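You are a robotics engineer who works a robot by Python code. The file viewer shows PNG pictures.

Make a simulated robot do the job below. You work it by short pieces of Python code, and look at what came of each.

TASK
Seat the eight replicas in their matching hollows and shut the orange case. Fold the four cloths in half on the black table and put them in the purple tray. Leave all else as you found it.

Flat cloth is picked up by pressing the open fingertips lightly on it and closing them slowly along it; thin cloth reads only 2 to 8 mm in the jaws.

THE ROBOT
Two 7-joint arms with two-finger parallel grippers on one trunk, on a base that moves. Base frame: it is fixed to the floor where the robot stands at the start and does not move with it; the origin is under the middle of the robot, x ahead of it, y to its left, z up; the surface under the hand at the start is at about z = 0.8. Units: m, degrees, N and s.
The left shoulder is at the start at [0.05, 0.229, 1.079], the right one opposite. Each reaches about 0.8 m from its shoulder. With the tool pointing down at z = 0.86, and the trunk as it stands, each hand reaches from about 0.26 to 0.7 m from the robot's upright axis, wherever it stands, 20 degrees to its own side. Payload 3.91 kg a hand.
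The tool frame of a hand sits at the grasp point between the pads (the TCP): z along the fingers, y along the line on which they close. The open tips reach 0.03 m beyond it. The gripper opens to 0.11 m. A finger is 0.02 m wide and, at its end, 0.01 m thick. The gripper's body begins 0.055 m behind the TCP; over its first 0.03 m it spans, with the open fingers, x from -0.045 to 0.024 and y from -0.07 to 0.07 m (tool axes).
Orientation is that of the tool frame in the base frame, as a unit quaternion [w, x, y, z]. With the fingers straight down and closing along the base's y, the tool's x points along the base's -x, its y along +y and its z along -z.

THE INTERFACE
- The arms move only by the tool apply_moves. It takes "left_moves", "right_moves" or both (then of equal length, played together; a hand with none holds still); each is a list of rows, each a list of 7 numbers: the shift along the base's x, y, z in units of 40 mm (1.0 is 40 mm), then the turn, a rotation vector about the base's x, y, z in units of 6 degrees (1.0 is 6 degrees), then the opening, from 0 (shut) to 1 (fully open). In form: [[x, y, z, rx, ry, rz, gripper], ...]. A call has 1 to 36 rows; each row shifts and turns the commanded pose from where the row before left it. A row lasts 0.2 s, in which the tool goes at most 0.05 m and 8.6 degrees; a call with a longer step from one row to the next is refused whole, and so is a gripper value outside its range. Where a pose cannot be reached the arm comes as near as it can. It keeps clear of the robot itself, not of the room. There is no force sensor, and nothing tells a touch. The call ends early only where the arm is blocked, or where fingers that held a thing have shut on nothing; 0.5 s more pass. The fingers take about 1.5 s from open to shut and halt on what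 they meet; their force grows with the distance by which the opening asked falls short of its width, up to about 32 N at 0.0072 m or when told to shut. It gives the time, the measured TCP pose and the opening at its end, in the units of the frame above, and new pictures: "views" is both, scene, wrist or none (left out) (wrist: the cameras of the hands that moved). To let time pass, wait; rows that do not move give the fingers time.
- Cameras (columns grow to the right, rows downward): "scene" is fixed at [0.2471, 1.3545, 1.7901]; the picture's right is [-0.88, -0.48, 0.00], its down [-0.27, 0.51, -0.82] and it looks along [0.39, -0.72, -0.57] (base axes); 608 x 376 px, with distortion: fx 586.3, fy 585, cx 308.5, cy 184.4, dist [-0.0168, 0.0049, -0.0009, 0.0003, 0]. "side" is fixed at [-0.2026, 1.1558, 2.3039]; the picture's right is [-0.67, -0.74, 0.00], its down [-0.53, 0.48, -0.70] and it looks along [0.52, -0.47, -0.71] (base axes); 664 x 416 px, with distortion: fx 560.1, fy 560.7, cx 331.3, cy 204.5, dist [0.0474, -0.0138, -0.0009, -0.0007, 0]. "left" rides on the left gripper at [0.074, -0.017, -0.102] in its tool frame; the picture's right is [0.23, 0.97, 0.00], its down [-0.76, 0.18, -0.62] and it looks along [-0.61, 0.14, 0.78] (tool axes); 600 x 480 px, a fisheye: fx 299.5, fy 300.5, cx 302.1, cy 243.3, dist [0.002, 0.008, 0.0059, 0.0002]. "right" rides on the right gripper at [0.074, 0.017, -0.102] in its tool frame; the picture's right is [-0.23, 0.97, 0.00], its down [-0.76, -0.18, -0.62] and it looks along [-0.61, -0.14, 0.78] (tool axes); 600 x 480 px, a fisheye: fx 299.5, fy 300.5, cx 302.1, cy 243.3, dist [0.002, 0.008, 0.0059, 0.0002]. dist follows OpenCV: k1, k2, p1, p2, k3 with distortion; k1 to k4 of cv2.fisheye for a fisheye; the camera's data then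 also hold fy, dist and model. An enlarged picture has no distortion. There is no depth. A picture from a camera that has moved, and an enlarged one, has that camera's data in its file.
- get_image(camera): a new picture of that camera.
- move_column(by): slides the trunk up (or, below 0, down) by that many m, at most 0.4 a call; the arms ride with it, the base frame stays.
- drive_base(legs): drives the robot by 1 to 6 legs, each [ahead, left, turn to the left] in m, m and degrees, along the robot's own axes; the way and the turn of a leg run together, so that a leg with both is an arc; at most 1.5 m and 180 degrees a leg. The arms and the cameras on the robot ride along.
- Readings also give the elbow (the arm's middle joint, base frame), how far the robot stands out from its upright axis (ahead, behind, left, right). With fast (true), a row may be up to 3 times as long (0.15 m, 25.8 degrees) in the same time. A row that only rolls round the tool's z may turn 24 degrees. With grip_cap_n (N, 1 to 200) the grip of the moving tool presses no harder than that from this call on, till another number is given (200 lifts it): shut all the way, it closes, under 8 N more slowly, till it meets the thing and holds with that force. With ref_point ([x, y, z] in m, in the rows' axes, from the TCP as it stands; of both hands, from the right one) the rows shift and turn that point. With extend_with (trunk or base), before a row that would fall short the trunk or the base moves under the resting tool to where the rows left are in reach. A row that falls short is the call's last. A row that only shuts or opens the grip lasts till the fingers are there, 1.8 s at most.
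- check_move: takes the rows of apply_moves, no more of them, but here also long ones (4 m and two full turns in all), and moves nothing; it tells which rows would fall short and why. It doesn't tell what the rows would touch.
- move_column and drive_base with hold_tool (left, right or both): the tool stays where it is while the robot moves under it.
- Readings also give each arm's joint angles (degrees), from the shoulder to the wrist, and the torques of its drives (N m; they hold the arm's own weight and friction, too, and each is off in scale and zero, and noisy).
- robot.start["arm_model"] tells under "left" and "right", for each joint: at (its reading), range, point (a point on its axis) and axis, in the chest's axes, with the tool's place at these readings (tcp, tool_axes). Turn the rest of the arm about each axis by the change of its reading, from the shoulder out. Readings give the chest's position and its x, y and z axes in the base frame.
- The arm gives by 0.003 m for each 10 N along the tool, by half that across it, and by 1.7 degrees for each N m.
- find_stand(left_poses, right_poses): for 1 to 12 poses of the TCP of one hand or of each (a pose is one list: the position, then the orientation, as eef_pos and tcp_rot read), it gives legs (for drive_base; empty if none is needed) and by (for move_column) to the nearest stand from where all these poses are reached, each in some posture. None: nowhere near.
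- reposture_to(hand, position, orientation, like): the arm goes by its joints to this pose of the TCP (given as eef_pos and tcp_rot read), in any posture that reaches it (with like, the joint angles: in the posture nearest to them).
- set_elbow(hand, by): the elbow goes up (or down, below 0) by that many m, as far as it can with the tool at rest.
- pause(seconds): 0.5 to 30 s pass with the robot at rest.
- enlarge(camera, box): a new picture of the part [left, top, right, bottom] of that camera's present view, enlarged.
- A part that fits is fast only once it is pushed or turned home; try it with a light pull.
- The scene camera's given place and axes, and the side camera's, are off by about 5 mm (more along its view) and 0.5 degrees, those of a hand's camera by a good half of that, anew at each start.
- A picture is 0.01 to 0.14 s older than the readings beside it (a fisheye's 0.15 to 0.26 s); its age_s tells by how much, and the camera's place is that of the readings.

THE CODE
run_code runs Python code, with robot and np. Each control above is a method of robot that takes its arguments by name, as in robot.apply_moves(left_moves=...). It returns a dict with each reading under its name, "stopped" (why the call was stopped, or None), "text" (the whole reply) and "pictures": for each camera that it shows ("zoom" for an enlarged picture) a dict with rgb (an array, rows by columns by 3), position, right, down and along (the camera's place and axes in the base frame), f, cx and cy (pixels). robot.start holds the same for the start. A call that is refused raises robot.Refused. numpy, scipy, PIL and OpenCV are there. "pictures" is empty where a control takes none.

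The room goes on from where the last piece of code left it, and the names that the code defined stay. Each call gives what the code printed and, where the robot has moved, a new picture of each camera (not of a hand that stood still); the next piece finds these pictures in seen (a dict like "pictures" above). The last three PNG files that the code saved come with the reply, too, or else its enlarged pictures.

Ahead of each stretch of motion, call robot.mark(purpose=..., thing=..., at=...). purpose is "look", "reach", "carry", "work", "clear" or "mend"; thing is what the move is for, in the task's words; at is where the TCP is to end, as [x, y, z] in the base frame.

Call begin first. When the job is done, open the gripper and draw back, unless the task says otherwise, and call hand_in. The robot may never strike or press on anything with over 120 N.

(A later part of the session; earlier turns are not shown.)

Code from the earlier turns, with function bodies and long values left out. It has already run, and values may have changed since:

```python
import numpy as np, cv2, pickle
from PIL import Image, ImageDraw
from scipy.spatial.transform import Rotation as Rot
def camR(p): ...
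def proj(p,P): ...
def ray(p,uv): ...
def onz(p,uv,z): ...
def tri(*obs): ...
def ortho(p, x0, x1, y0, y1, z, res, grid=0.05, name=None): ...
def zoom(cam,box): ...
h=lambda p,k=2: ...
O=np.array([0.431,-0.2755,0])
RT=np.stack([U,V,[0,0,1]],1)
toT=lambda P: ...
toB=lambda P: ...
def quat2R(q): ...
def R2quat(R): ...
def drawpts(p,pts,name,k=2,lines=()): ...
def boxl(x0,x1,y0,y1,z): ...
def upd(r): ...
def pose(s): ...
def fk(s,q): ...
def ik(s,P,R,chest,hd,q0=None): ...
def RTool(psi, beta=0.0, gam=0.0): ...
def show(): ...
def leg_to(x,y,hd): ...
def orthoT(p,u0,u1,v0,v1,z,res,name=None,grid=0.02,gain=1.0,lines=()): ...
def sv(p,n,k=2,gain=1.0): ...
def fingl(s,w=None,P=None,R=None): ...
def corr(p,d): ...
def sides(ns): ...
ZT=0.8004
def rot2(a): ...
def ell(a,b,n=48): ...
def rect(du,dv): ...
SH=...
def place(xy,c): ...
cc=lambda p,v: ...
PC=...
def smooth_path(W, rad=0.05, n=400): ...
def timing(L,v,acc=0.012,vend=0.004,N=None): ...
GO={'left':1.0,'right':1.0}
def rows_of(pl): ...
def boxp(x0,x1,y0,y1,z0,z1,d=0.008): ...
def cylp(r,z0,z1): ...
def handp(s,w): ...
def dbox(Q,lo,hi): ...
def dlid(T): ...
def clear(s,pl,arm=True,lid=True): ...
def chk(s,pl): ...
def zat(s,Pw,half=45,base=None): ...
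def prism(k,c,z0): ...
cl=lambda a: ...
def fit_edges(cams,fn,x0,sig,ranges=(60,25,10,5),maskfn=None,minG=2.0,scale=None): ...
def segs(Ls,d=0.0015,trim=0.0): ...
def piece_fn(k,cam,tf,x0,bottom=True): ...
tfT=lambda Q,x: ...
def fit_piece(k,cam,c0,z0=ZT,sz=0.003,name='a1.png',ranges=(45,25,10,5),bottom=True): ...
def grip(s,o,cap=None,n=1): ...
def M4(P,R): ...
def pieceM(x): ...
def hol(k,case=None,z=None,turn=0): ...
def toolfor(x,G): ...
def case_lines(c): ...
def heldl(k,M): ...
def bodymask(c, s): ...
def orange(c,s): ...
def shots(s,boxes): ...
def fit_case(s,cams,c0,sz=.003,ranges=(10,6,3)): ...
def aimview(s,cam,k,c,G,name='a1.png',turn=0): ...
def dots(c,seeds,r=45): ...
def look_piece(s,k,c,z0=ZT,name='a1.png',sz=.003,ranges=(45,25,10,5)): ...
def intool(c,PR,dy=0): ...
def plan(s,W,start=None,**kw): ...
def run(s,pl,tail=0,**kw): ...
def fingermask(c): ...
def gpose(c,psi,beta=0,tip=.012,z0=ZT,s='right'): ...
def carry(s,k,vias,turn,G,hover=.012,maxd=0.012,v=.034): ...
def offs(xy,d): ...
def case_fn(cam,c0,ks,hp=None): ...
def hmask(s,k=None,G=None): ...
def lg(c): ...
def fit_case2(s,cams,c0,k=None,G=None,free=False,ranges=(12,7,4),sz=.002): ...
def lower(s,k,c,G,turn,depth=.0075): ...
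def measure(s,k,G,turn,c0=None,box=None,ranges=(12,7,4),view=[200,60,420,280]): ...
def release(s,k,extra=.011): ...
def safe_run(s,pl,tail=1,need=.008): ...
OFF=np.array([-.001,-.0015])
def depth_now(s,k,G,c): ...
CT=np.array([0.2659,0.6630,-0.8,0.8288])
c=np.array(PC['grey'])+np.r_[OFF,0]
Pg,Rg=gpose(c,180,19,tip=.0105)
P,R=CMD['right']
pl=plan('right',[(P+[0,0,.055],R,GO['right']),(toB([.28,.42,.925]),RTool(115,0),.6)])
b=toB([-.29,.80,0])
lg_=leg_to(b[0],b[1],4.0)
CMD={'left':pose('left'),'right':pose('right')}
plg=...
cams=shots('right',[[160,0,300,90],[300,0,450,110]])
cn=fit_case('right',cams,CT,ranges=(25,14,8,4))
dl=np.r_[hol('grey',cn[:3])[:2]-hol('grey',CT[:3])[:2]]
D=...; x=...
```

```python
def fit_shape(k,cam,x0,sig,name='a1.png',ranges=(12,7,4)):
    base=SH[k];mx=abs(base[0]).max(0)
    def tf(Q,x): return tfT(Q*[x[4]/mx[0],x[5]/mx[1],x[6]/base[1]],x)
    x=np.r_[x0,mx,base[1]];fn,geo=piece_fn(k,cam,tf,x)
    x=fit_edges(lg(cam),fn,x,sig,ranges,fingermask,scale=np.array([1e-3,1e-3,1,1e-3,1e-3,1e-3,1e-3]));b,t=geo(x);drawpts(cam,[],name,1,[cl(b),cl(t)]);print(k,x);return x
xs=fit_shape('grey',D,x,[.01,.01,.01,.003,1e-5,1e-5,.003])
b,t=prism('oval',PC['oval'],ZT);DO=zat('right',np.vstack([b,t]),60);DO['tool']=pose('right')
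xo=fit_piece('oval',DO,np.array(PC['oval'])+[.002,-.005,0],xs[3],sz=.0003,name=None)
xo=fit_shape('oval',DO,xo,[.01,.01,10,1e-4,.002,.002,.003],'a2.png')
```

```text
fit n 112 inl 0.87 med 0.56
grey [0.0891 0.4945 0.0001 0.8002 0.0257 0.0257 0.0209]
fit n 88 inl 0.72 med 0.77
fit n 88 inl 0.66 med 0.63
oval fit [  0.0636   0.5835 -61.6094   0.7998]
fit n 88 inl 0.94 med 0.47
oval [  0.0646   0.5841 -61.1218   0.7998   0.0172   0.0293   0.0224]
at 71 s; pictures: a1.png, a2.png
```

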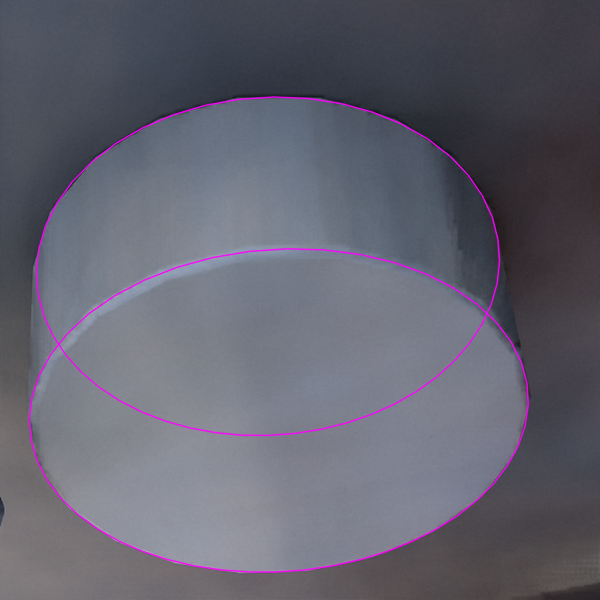

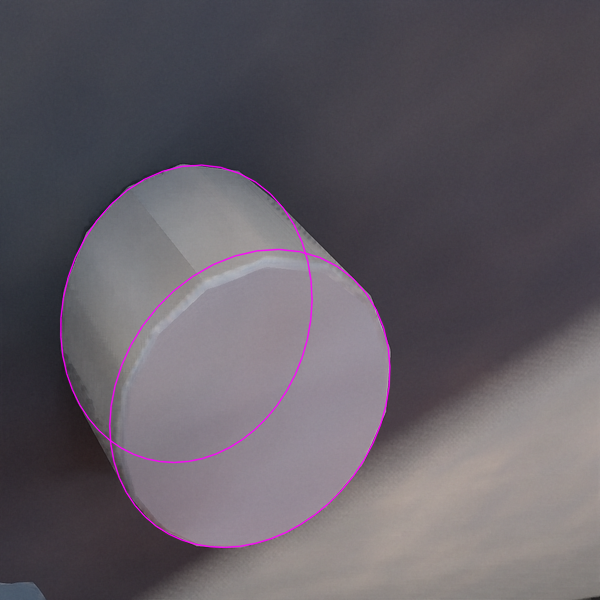

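```python
SH['grey']=(ell(.0257,.0257),.021);SH['oval']=(ell(.028,.0172),.0228)
Pg,Rg=gpose(xs,180,19,tip=.009,z0=xs[3])
pl=plan('right',[(Pg,Rg,.57)],N=2);clear('right',pl)
robot.mark(purpose='reach',thing='the grey round replica',at=list(Pg))
run('right',pl);grip('right',0.0)
xg,G,D=look_piece('right','grey',xs[:3],xs[3],sz=.0005,ranges=(15,10,5))
P,R=CMD['right']
for turn in(-100,-120,-140):
    Ph,Rh=toolfor(hol('grey',CT[:3],CT[3]+.012,turn),G)
    Rz=lambda a,R:Rot.from_euler('z',a,degrees=True).as_matrix()@R
    pl,ok=carry('right','grey',[(P-R[:,2]*.04+toB([-.006,-.004,0])-O,R),(toB([.075,.37,.895]),Rz(-5,R)),(toB([.26,.36,.915]),Rz(-50,R)),(toB([.275,.46,.925]),Rz(turn+15,R))],turn,G)
    Pe,Re=toolfor(hol('grey',CT[:3],CT[3]-.008,turn),G);clear('right',plan('right',[(Pe,Re,.57)],start=(Ph,Rh)))
```

```text
rows 2 lid-hand 0.016 (row 2) lid-arm 0.044 lowest 0.8097 ik 0.0 q [  64.   93. -112.  132. -148.   49. -102.]
right err mm [ 0.6 -0.7  0.3] deg [-0.29 -0.01 -0.16] T [0.0804 0.495  0.8417] open 0.0624 q [63.9, 93.6, -111.5, 131.7, -147.7, 49.4, -101.6] elb [-0.1    0.287  1.201] t 71.6
open 0.0508 None
fit n 82 inl 0.83 med 0.52
fit n 82 inl 0.83 med 0.52
grey fit [0.0888 0.4938 0.     0.7998]
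base in tool mm [ 5.2 -1.9 42.1] yaw in tool 0.0
rows 23 lid-hand 0.016 (row 0) lid-arm 0.044 lowest 0.8097 ik 0.0 q [  70.   58.  -89.   93. -110.   92.  -26.]
every row is in reach
rows 3 lid-hand 0.005 (row 3) lid-arm 0.056 lowest 0.8305 ik 0.0 q [  72.   57.  -95.   91. -109.   87.  -25.]
rows 26 lid-hand 0.016 (row 0) lid-arm 0.044 lowest 0.8097 ik 0.0 q [  69.   56.  -87.   87. -105.   94.  -12.]
every row is in reach
rows 3 lid-hand 0.006 (row 3) lid-arm 0.063 lowest 0.8305 ik 0.0 q [  72.   55.  -94.   85. -103.   89.  -11.]
rows 29 lid-hand 0.015 (row 11) lid-arm 0.044 lowest 0.8097 ik 0.0 q [ 69.  56. -85.  82. -99.  95.   3.]
every row is in reach
rows 3 lid-hand 0.012 (row 3) lid-arm 0.068 lowest 0.8305 ik 0.0 q [ 72.  55. -94.  80. -96.  89.   3.]
at 73 s; pictures: scene, right, side, a1.png
```

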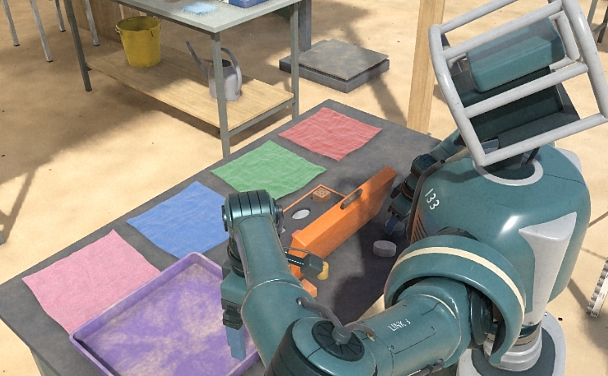

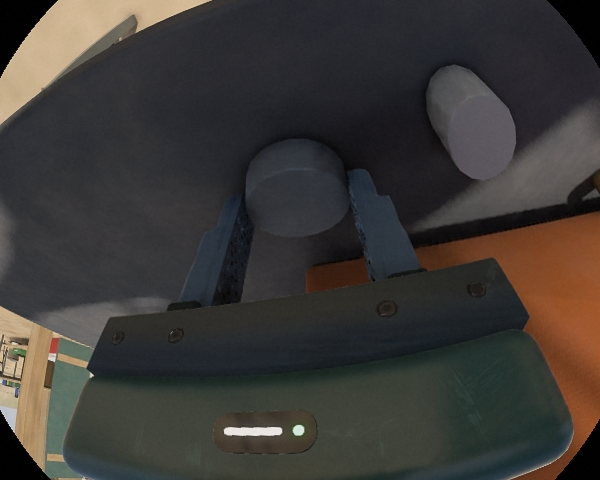

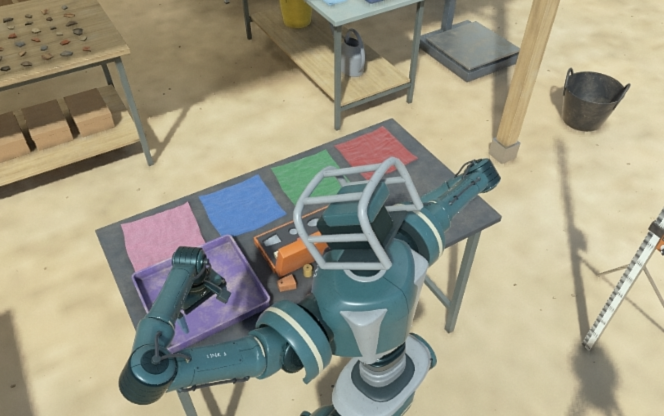

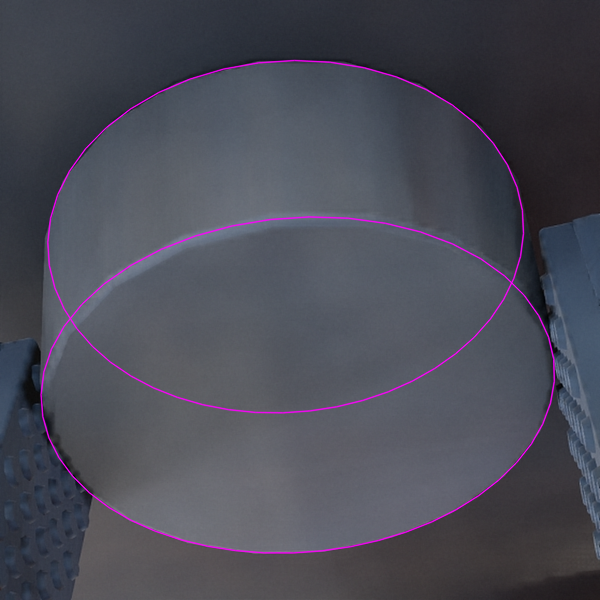

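```python
robot.mark(purpose='carry',thing='the grey round replica',at=list(Pe))
run('right',pl,tail=2)
def drawpts(p,pts,name,k=2,lines=()):
    im=cv2.resize(np.ascontiguousarray(p['rgb']),None,fx=k,fy=k,interpolation=cv2.INTER_CUBIC)
    for uv in (proj(p,pts) if len(pts) else []): cv2.circle(im,tuple(np.round((uv+.5)*k-.5).astype(int)),2,(255,0,255),-1)
    for L in lines:
        L=np.vstack([np.linspace(a,b,12) for a,b in zip(L[:-1],L[1:])]);ok=((L-p['position'])@p['along']>.02)|(p.get('model')=='fisheye');uv=np.clip((proj(p,L)+.5)*k-.5,-1e4,1e4)
        for i in np.where(ok[:-1]&ok[1:])[0]: cv2.line(im,tuple(np.round(uv[i]*16).astype(int)),tuple(np.round(uv[i+1]*16).astype(int)),(255,0,255),1,cv2.LINE_AA,4)
    Image.fromarray(im).save(name)
cf=measure('right','grey',G,-140,box=[[200,0,400,180],[90,20,250,200],[330,60,520,260]],view=[170,30,440,280])
```

```text
right err mm [ 0.1  0.3 -1. ] deg [0.14 0.14 0.36] T [0.2352 0.538  0.8813] open 0.0508 q [71.7, 56.4, -89.7, 82.6, -97.0, 92.8, 2.9] elb [0.058 0.397 1.147] t 79.0
fit n 193 inl 0.90 med 0.49
case [ 0.2652  0.6652 -1.0233  0.8297] d mm [-0.7  2.2 -0.2  0.9]
piece-hollow mm [ 1.2 -2.  10.1] yaw 0.6 tilt [ 0.1 -0.1]
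at 79 s; pictures: scene, right, side, a1.png
```

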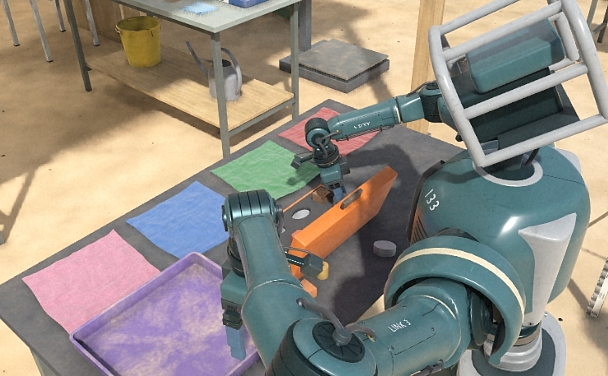

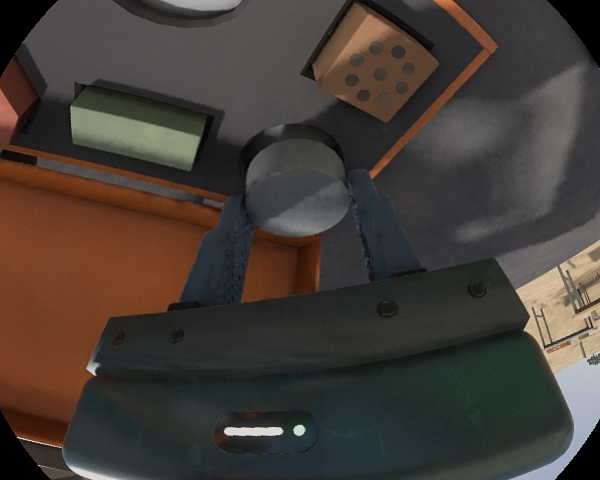

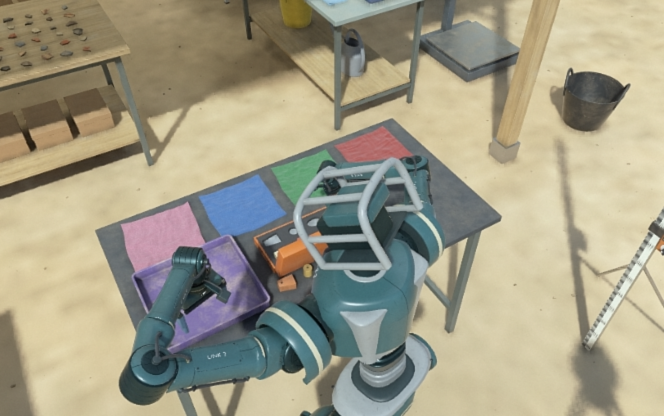

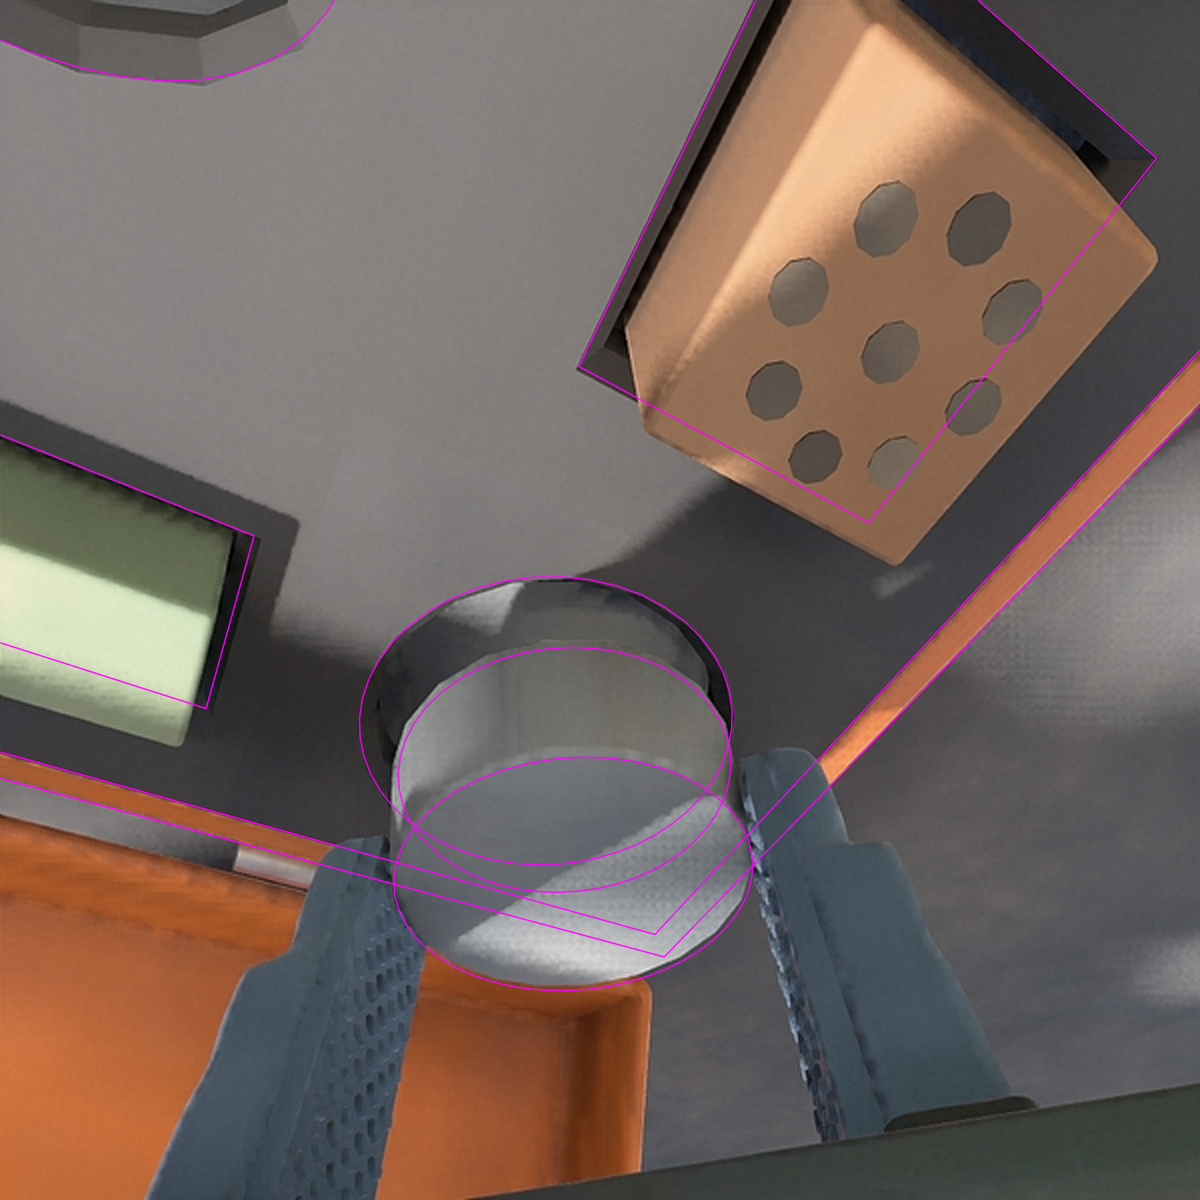

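```python
def refit(s,k,G,name='a2.png'):
    Mp=M4(*pose(s))@G;p=toT(Mp[:3,3]);Rt=RT.T@Mp[:3,:3];x0=np.array([p[0],p[1],np.degrees(np.arctan2(Rt[1,0],Rt[0,0])),p[2]])
    b,t=prism(k,x0[:3],x0[3]);D=zat(s,np.vstack([b,t]),55);D['tool']=pose(s)
    fn,geo=piece_fn(k,D,tfT,x0);x=fit_edges(lg(D),fn,x0,[.001,.001,1 if k not in('grey','yellow') else .01,.0002],(14,8,4),fingermask,scale=np.array([1e-3,1e-3,1,1e-3]))
    b,t=geo(x);drawpts(D,[],name,1,[cl(b),cl(t)]);print('refit d',((x-x0)*[1000,1000,1,1000]).round(2))
    Mn=Mp.copy();Mn[:3,3]=toB([x[0],x[1],x[3]]);Mn[:3,:3]=Rot.from_euler('z',x[2]-x0[2],degrees=True).as_matrix()@Mp[:3,:3];return np.linalg.inv(M4(*pose(s)))@Mn
G=refit('right','grey',G)
BG=[[200,0,400,180],[90,20,250,200],[330,20,520,220]]
lower('right','grey',cf,G,-140,depth=.0075);cf2=measure('right','grey',G,-140,cf,box=BG)
d=depth_now('right','grey',G,cf2);print('depth',d)
if d<-.006: release('right','grey',.010)
```

```text
fit n 82 inl 0.80 med 0.52
refit d [ 0.76  0.67 -0.   -0.21]
right err mm [ 0.4 -0.4 -0.1] deg [ 0.17  0.11 -0.04] T [0.2335 0.5389 0.8643] open 0.0508 q [69.9, 55.6, -90.1, 81.4, -97.6, 90.8, 3.3] elb [0.06  0.399 1.14 ] t 80.2
torques [11.63, 2.39, 5.9, 0.35, 0.0, 0.29, -0.07]
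fit n 140 inl 0.96 med 0.49
case [ 0.2651  0.6649 -1.0793  0.8289] d mm [-0.8  1.9 -0.3  0.1]
piece-hollow mm [ 0.5 -0.1 -6.3] yaw 0.0 tilt [ 0.1 -0.2]
depth -0.006271961772240653
open 0.0607 [0.2336 0.5389 0.8641]
at 81 s; pictures: scene, right, side, a2.png, a1.png
```

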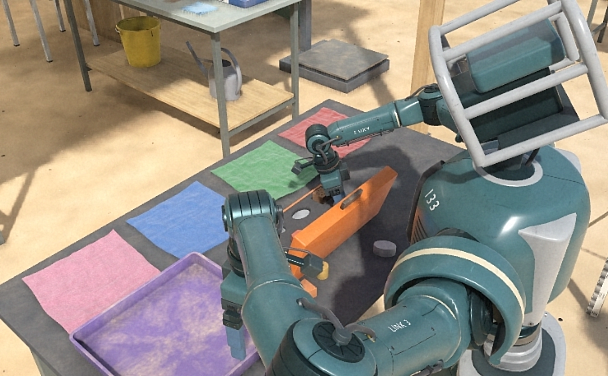

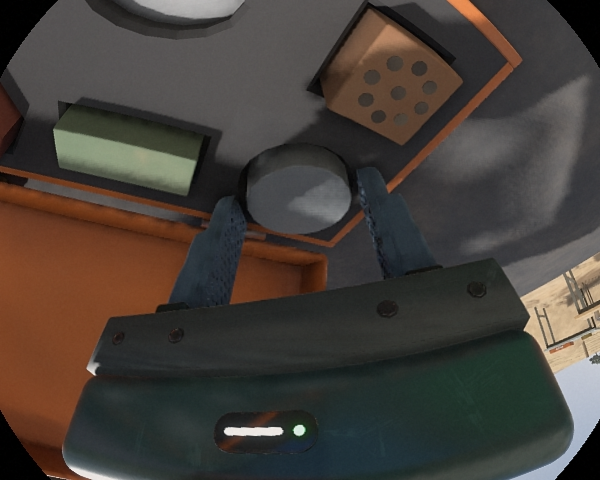

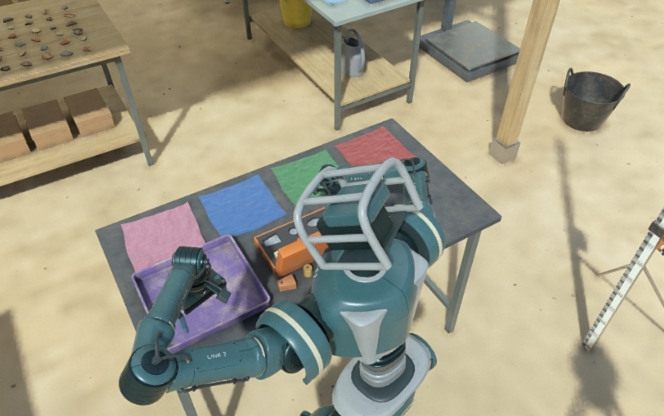

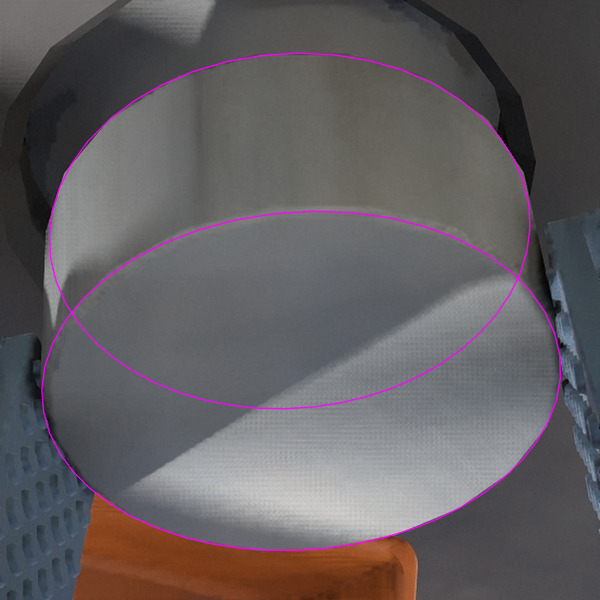

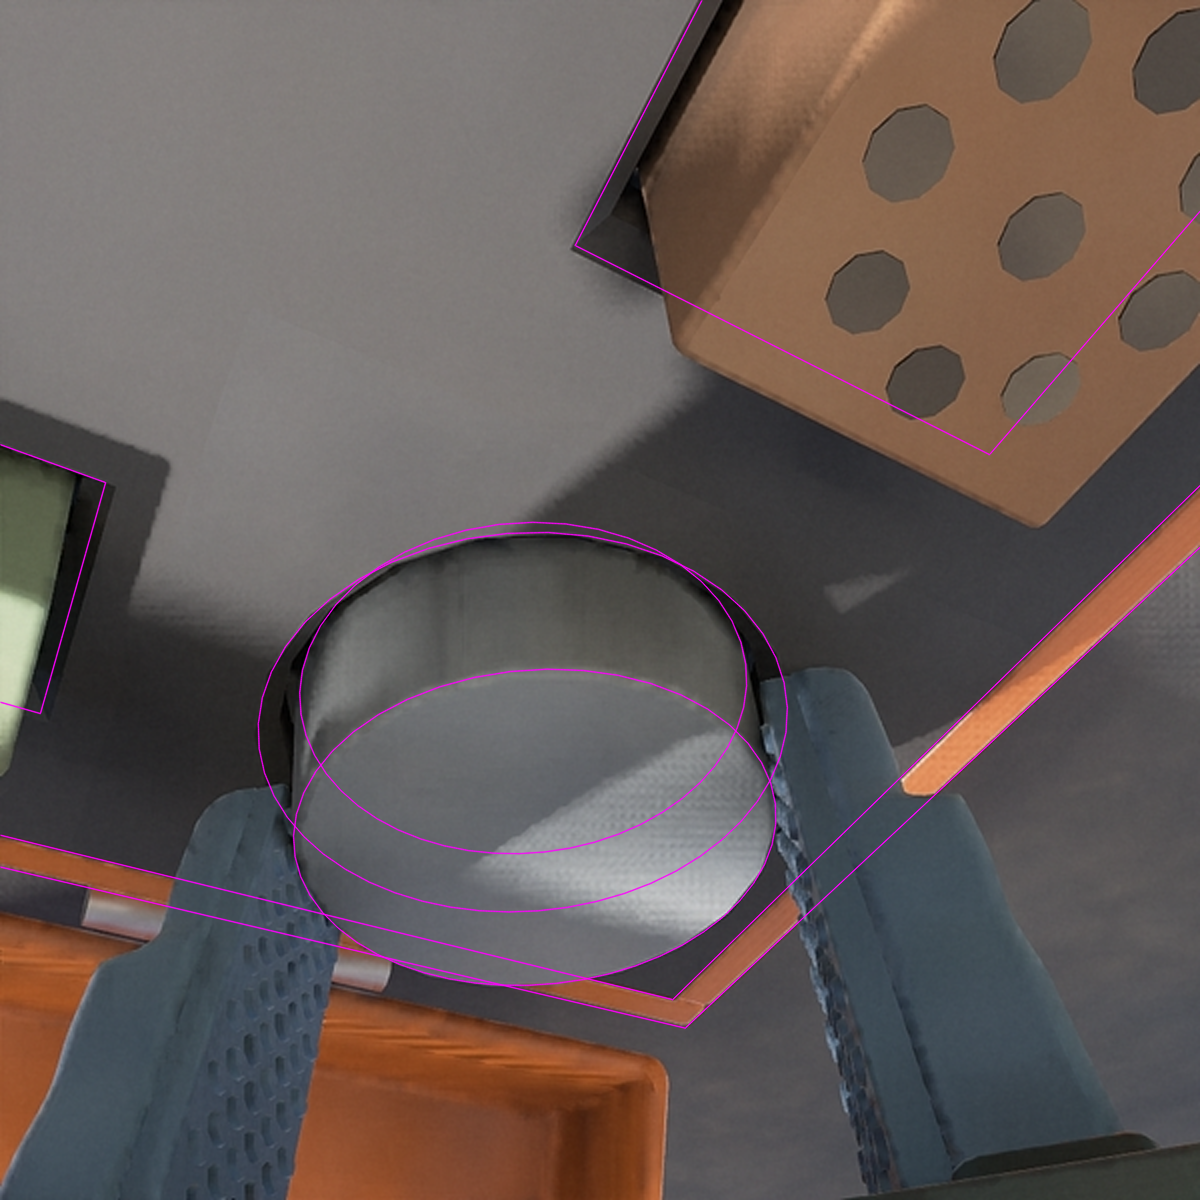

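```python
def best_clear(s,pl):
    return min(dlid(toT(handp(s,X[3]*.11)@R.T+X[:3])).min() for X,R in zip(*pl))
P,R=CMD['right'];c=np.array([.0640,.5841,-62.5]);dT=lambda a:RT@np.array(a,float)
Pg,Rg=gpose(c,270+c[2],18,tip=.0095)
pl=plan('right',[(P+dT([.006,0,.05]),R,GO['right']),(toB([.28,.42,.925]),RTool(75,12),.55),(toB([.22,.35,.92]),RTool(130,8),.55),(toB([.065,.39,.90]),RTool(185,14),.55),(Pg-Rg[:,2]*.05+dT([-.004,0,0]),Rg,.54),(Pg,Rg,.52)],rad=[.025,.05,.05,.05,.025])
print(best_clear('right',pl))
if best_clear('right',pl)>.01:
    robot.mark(purpose='reach',thing='the white oval replica',at=list(Pg))
    safe_run('right',pl,tail=2)
    x,G,D=look_piece('right','oval',c,sz=.001)
    xo=fit_shape('oval',D,x,[.01,.01,10,1e-4,.002,.002,.003],'a2.png')
```

```text
0.011559042450105446
rows 32 lid-hand 0.012 (row 0) lid-arm 0.058 lowest 0.8104 ik 2.8 q [  96.   80. -147.  137. -151.   49. -111.]
right hand would fall short: row 28 (row 28: joint 4 at its end (1 is at the shoulder); short by 0.008 m and 1.0 degrees; another posture of the arm reaches the last pose; with extend_with the robot looks for a place from which the rows are in reach)
Traceback (most recent call last):
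  File "code43", line 10, in <module>
    safe_run('right',pl,tail=2)
    ~~~~~~~~^^^^^^^^^^^^^^^^^^^
  File "code31", line 8, in safe_run
    if 'every row is in reach' not in t: print(t[:900]);raise RuntimeError('not in reach')
                                                        ^^^^^^^^^^^^^^^^^^^^^^^^^^^^^^^^^^
RuntimeError: not in reach
at 81 s; pictures: scene, side
```

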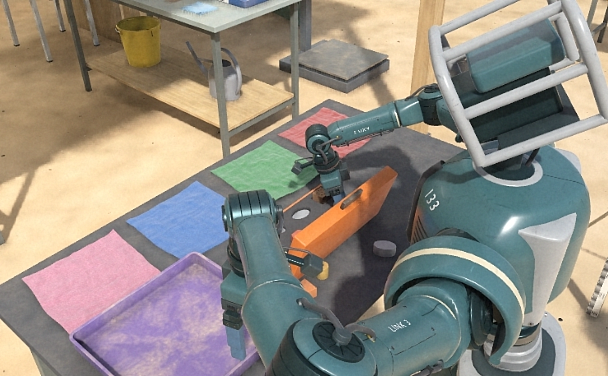

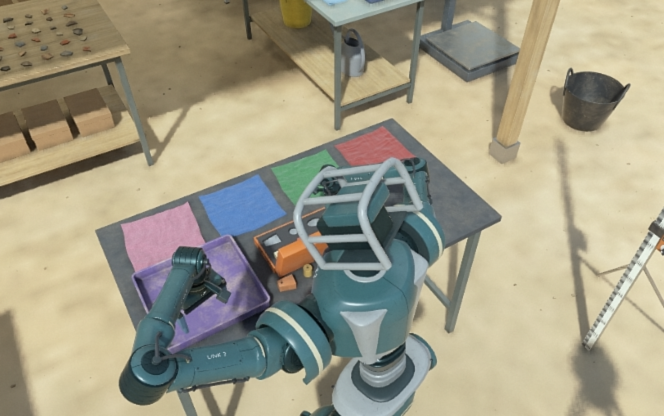

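```python
robot.mark(purpose='clear',thing='the grey round replica',at=list(pose('right')[0]+[0,0,.04]))
upd(robot.move_column(by=0.04));CMD={'left':pose('left'),'right':pose('right')};show()
P,R=CMD['right']
Pg,Rg=gpose(c,270+c[2],16,tip=.0095)
pl=plan('right',[(toB([.275,.43,.925]),RTool(75,12),.55),(toB([.22,.35,.92]),RTool(130,8),.55),(toB([.068,.39,.895]),RTool(185,14),.55),(Pg-Rg[:,2]*.042+dT([-.002,0,0]),Rg,.54),(Pg,Rg,.52)],rad=[.05,.05,.05,.02])
print(best_clear('right',pl))
if best_clear('right',pl)>.01:
    robot.mark(purpose='reach',thing='the white oval replica',at=list(Pg))
    safe_run('right',pl,tail=2)
    x,G,D=look_piece('right','oval',c,sz=.001)
    xo=fit_shape('oval',D,x,[.01,.01,10,1e-4,.002,.002,.003],'a2.png')
```

```text
left T [-0.0458  1.1401  1.1582] psi -164.3 z [ 0.     0.008 -1.   ] open 0.1099 q [-22.5, 119.9, 35.6, 130.1, -63.0, 80.0, -127.1] elb [-0.293  1.304  1.393]
right T [0.2337 0.5392 0.9032] psi 39.0 z [-0.257 -0.2   -0.946] open 0.0607 q [69.3, 55.4, -89.5, 81.2, -97.9, 90.9, 3.2] elb [0.06  0.4   1.179]
base [0.3046, 0.5591, 3.7] [-0.2875  0.7937] chest [0.3054, 0.5608, 1.247] t 82.1 stopped None
0.015556421428918188
rows 30 lid-hand 0.016 (row 25) lid-arm 0.053 lowest 0.8105 ik 0.0 q [  56.   78. -109.  130. -152.   50. -116.]
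right err mm [-1.   0.8  0.5] deg [ 0.26  0.2  -0.25] T [0.0552 0.5822 0.8426] open 0.0578 q [55.9, 78.5, -109.2, 130.4, -151.8, 49.7, -115.2] elb [-0.04   0.315  1.196] t 88.7
fit n 83 inl 0.69 med 0.70
fit n 81 inl 0.70 med 0.73
oval fit [  0.0648   0.5836 -62.9745   0.8005]
base in tool mm [ 2.7 -3.4 42.9] yaw in tool -90.2
fit n 88 inl 0.94 med 0.51
oval [  0.0651   0.5837 -63.2106   0.8006   0.0171   0.0293   0.0222]
at 89 s; pictures: scene, right, left, side, a1.png, a2.png
```

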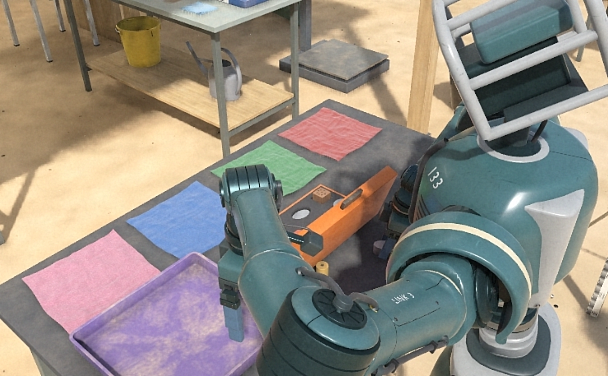

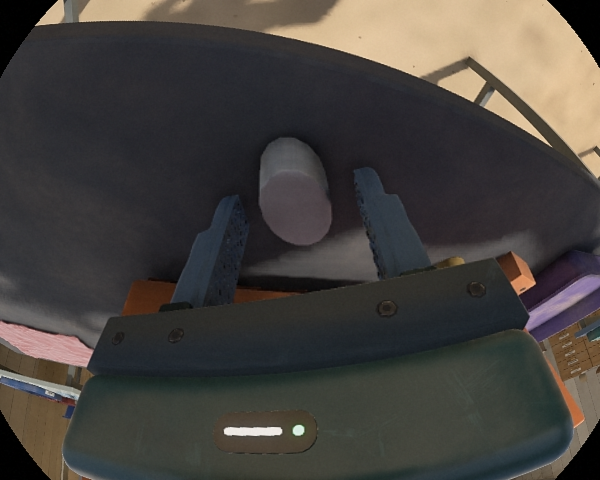

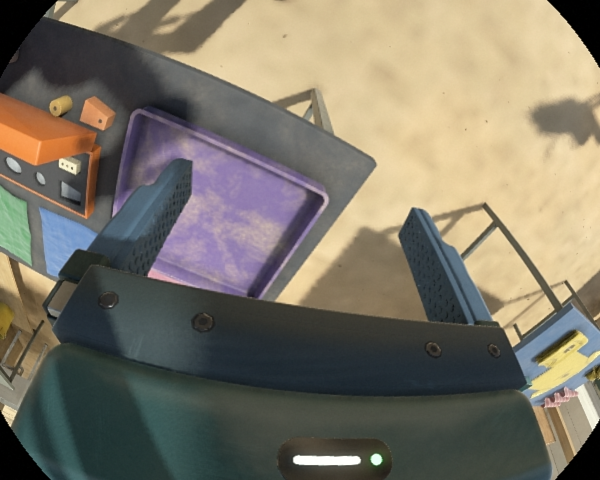

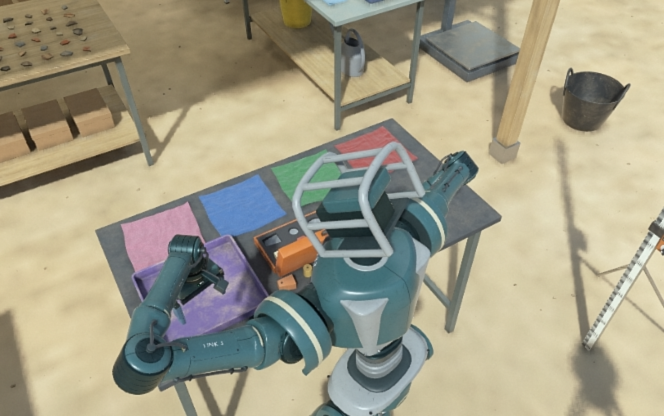

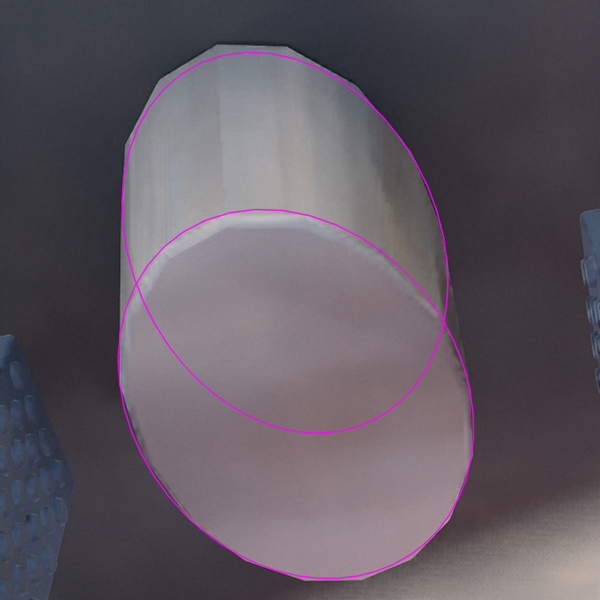

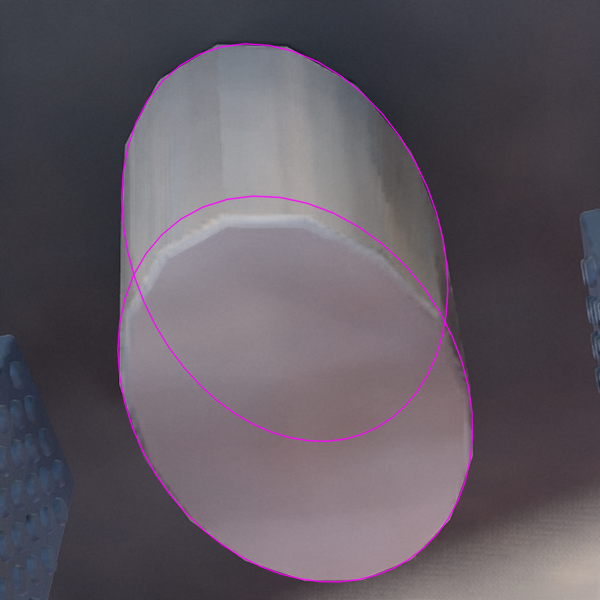

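```python
SH['oval']=(ell(.0278,.0172),.025)
x=fit_piece('oval',D,x[:3],x[3],sz=.0005,ranges=(15,10,5),name=None)
Pg,Rg=gpose(x,270+x[2],16,tip=.0105,z0=x[3])
robot.mark(purpose='reach',thing='the white oval replica',at=list(Pg))
run('right',plan('right',[(Pg,Rg,.41)],N=2));grip('right',0.0)
xg,G,D=look_piece('right','oval',x[:3],x[3],sz=.0005,ranges=(15,10,5),name='a2.png')
P,R=CMD['right'];CT=np.array([0.2652,0.6643,-0.9,0.8288])
pl,ok=carry('right','oval',[(P-R[:,2]*.035+dT([-.002,0,0]),R),(toB([.062,.38,.89]),Rz(-20,R)),(toB([.26,.35,.92]),Rz(-70,R)),(toB([.30,.48,.935]),Rz(-112,R))],180,G)
print(best_clear('right',pl))
if ok and best_clear('right',pl)>.01:
    robot.mark(purpose='carry',thing='the white oval replica',at=list(pl[0][-1,:3]-[0,0,.02]))
    run('right',pl,tail=2);cf=measure('right','oval',G,180,box=[[200,0,400,160],[90,20,250,200],[300,60,460,260]],view=[130,20,420,290]);G=refit('right','oval',G,'a3.png')
```

```text
fit n 88 inl 0.68 med 0.75
fit n 88 inl 0.70 med 0.75
oval fit [  0.0655   0.5838 -61.9862   0.7981]
right err mm [-0.4 -0.2  0.9] deg [ 0.08  0.12 -0.21] T [0.0573 0.5808 0.8417] open 0.0449 q [56.0, 78.5, -109.2, 129.9, -151.3, 49.1, -116.2] elb [-0.039  0.315  1.197] t 89.6
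open 0.0333 None
fit n 54 inl 0.89 med 0.58
fit n 54 inl 0.89 med 0.50
oval fit [  0.0655   0.5833 -61.9781   0.7982]
base in tool mm [ 4.1 -1.9 44.1] yaw in tool -89.8
rows 29 lid-hand 0.018 (row 4) lid-arm 0.051 lowest 0.8092 ik 0.0 q [  69.   38.  -89.   69. -112.   86.  -39.]
every row is in reach
0.018166567001135427
right err mm [-0.2  0.1  0.5] deg [ 0.04 -0.4  -0.14] T [0.3033 0.6288 0.8849] open 0.0333 q [68.9, 38.5, -88.3, 70.3, -112.6, 85.8, -38.3] elb [0.098 0.479 1.155] t 96.7
fit n 220 inl 0.71 med 0.59
case [ 0.2644  0.6636 -0.8732  0.83  ] d mm [-0.8 -0.7  0.   1.2]
piece-hollow mm [ 0.8  0.8 11.3] yaw -0.2 tilt [-0.4 -0. ]
fit n 55 inl 0.84 med 0.58
refit d [ 0.    0.95 -0.07 -0.38]
at 97 s; pictures: scene, right, side, a2.png, a1.png, a3.png
```

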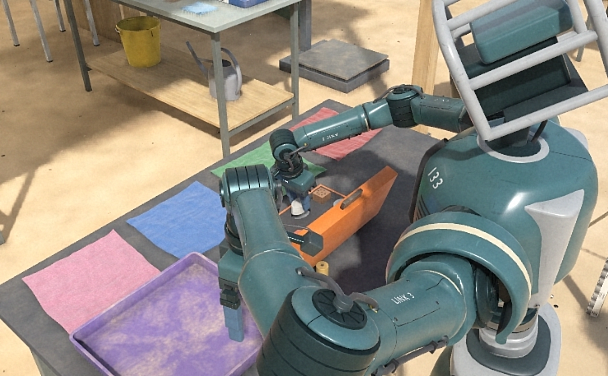

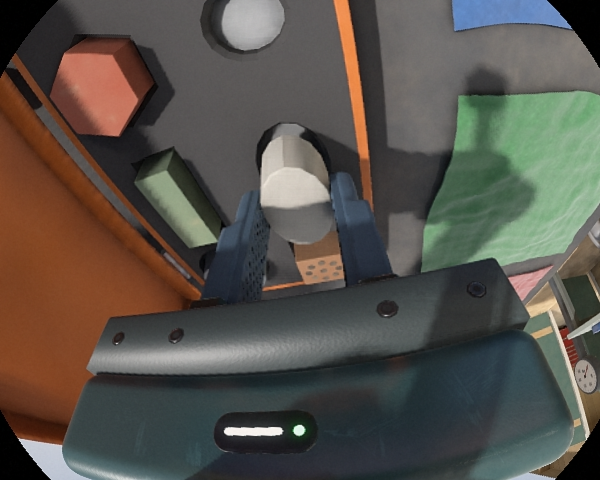

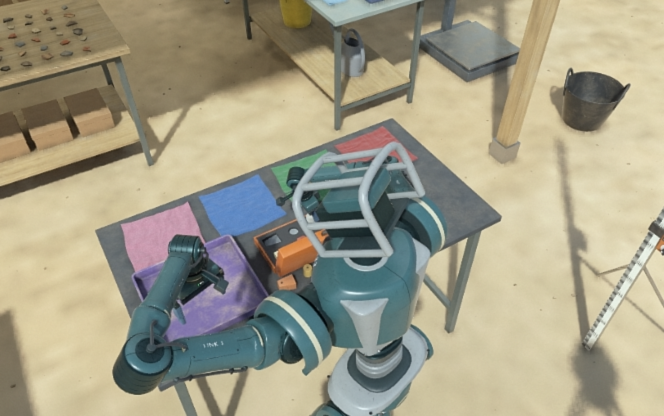

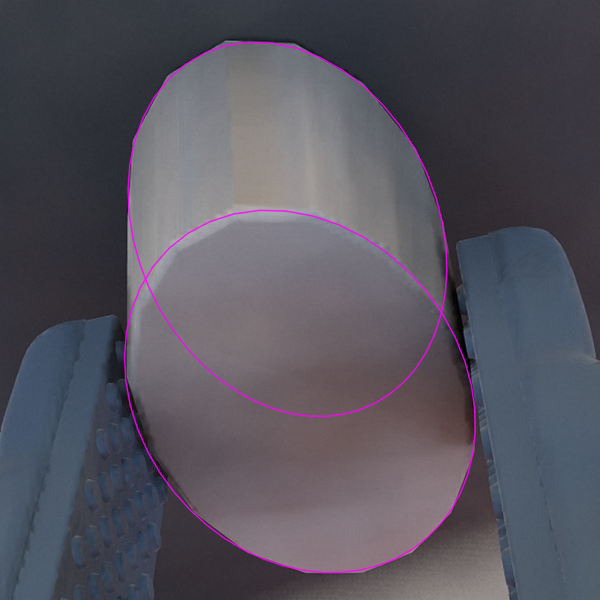

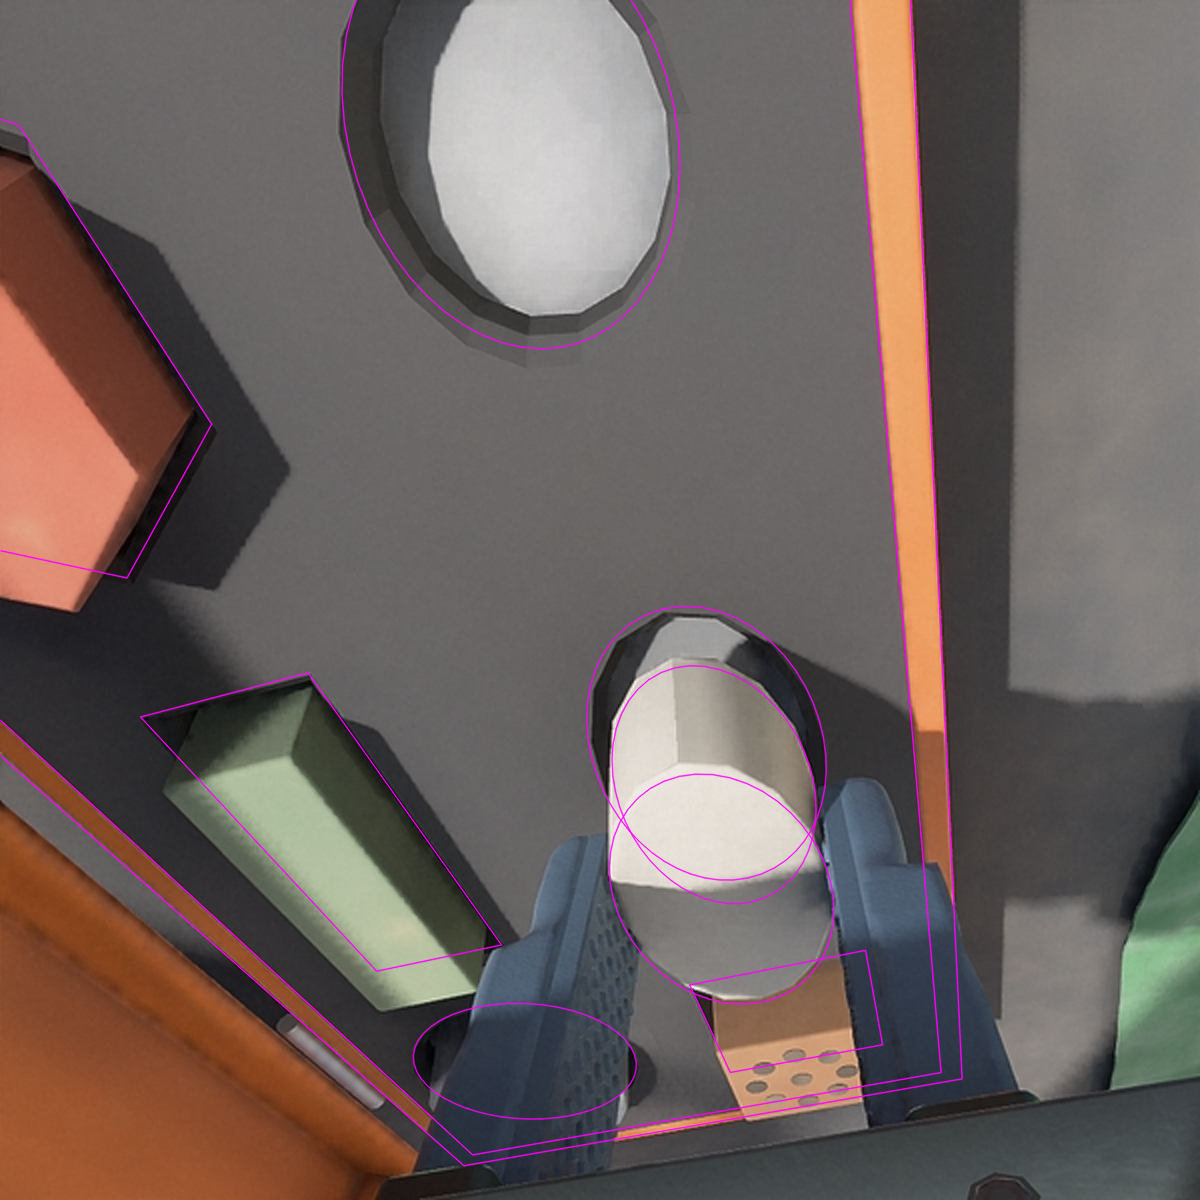

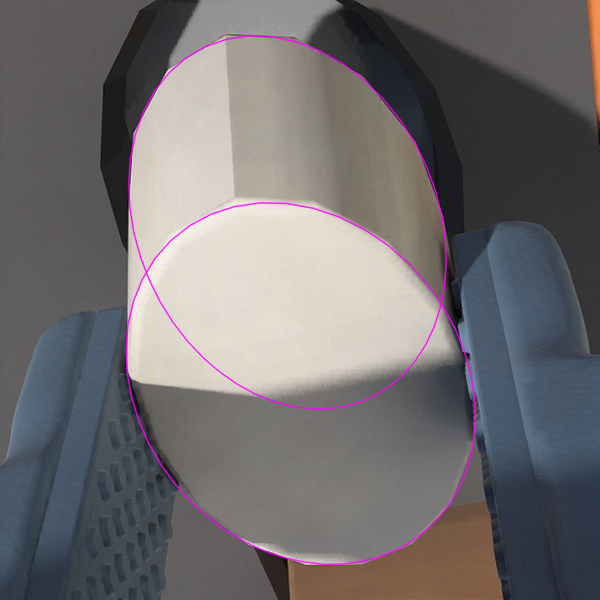

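```python
SH['oval']=(ell(.0275,.0169),.0243)
Mp=M4(*pose('right'))@G;cp=seen['right']['position'];Mp[:3,3]=cp+(Mp[:3,3]-cp)*(.0169/.0172);G=np.linalg.inv(M4(*pose('right')))@Mp
G=refit('right','oval',G,'a3.png');print(G[:3,3])
BO=[[200,0,400,160],[90,20,250,200],[300,60,460,260]]
cf=measure('right','oval',G,180,box=BO)
lower('right','oval',cf,G,180,depth=.008);cf2=measure('right','oval',G,180,cf,box=BO)
d=depth_now('right','oval',G,cf2);print('depth',d)
if d<-.006: release('right','oval',.010)
```

```text
fit n 55 inl 0.91 med 0.54
refit d [ 0.05 -0.08 -0.04  0.19]
[ 0.0062 -0.0016  0.0415]
fit n 213 inl 0.78 med 0.55
case [ 0.2644  0.6636 -0.792   0.8299] d mm [-0.8 -0.7  0.1  1.1]
piece-hollow mm [ 1.1  3.5 13.3] yaw -0.3 tilt [-0.4 -0. ]
right err mm [-0.6 -0.5  0.5] deg [-0.04 -0.48 -0.34] T [0.3019 0.6249 0.8638] open 0.0333 q [67.0, 37.8, -88.9, 68.2, -113.4, 83.3, -38.8] elb [0.095 0.482 1.147] t 98.0
torques [14.71, 1.43, 4.89, 0.86, -0.31, 0.19, -0.05]
fit n 145 inl 0.72 med 0.58
case [ 0.2644  0.662  -0.7698  0.8286] d mm [-0.8 -2.3  0.1 -0.2]
piece-hollow mm [-0.1  1.  -6.4] yaw -0.4 tilt [-0.5  0. ]
depth -0.006440948833593363
open 0.0432 [0.302  0.6249 0.8638]
at 99 s; pictures: scene, right, side, a3.png, a1.png
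```

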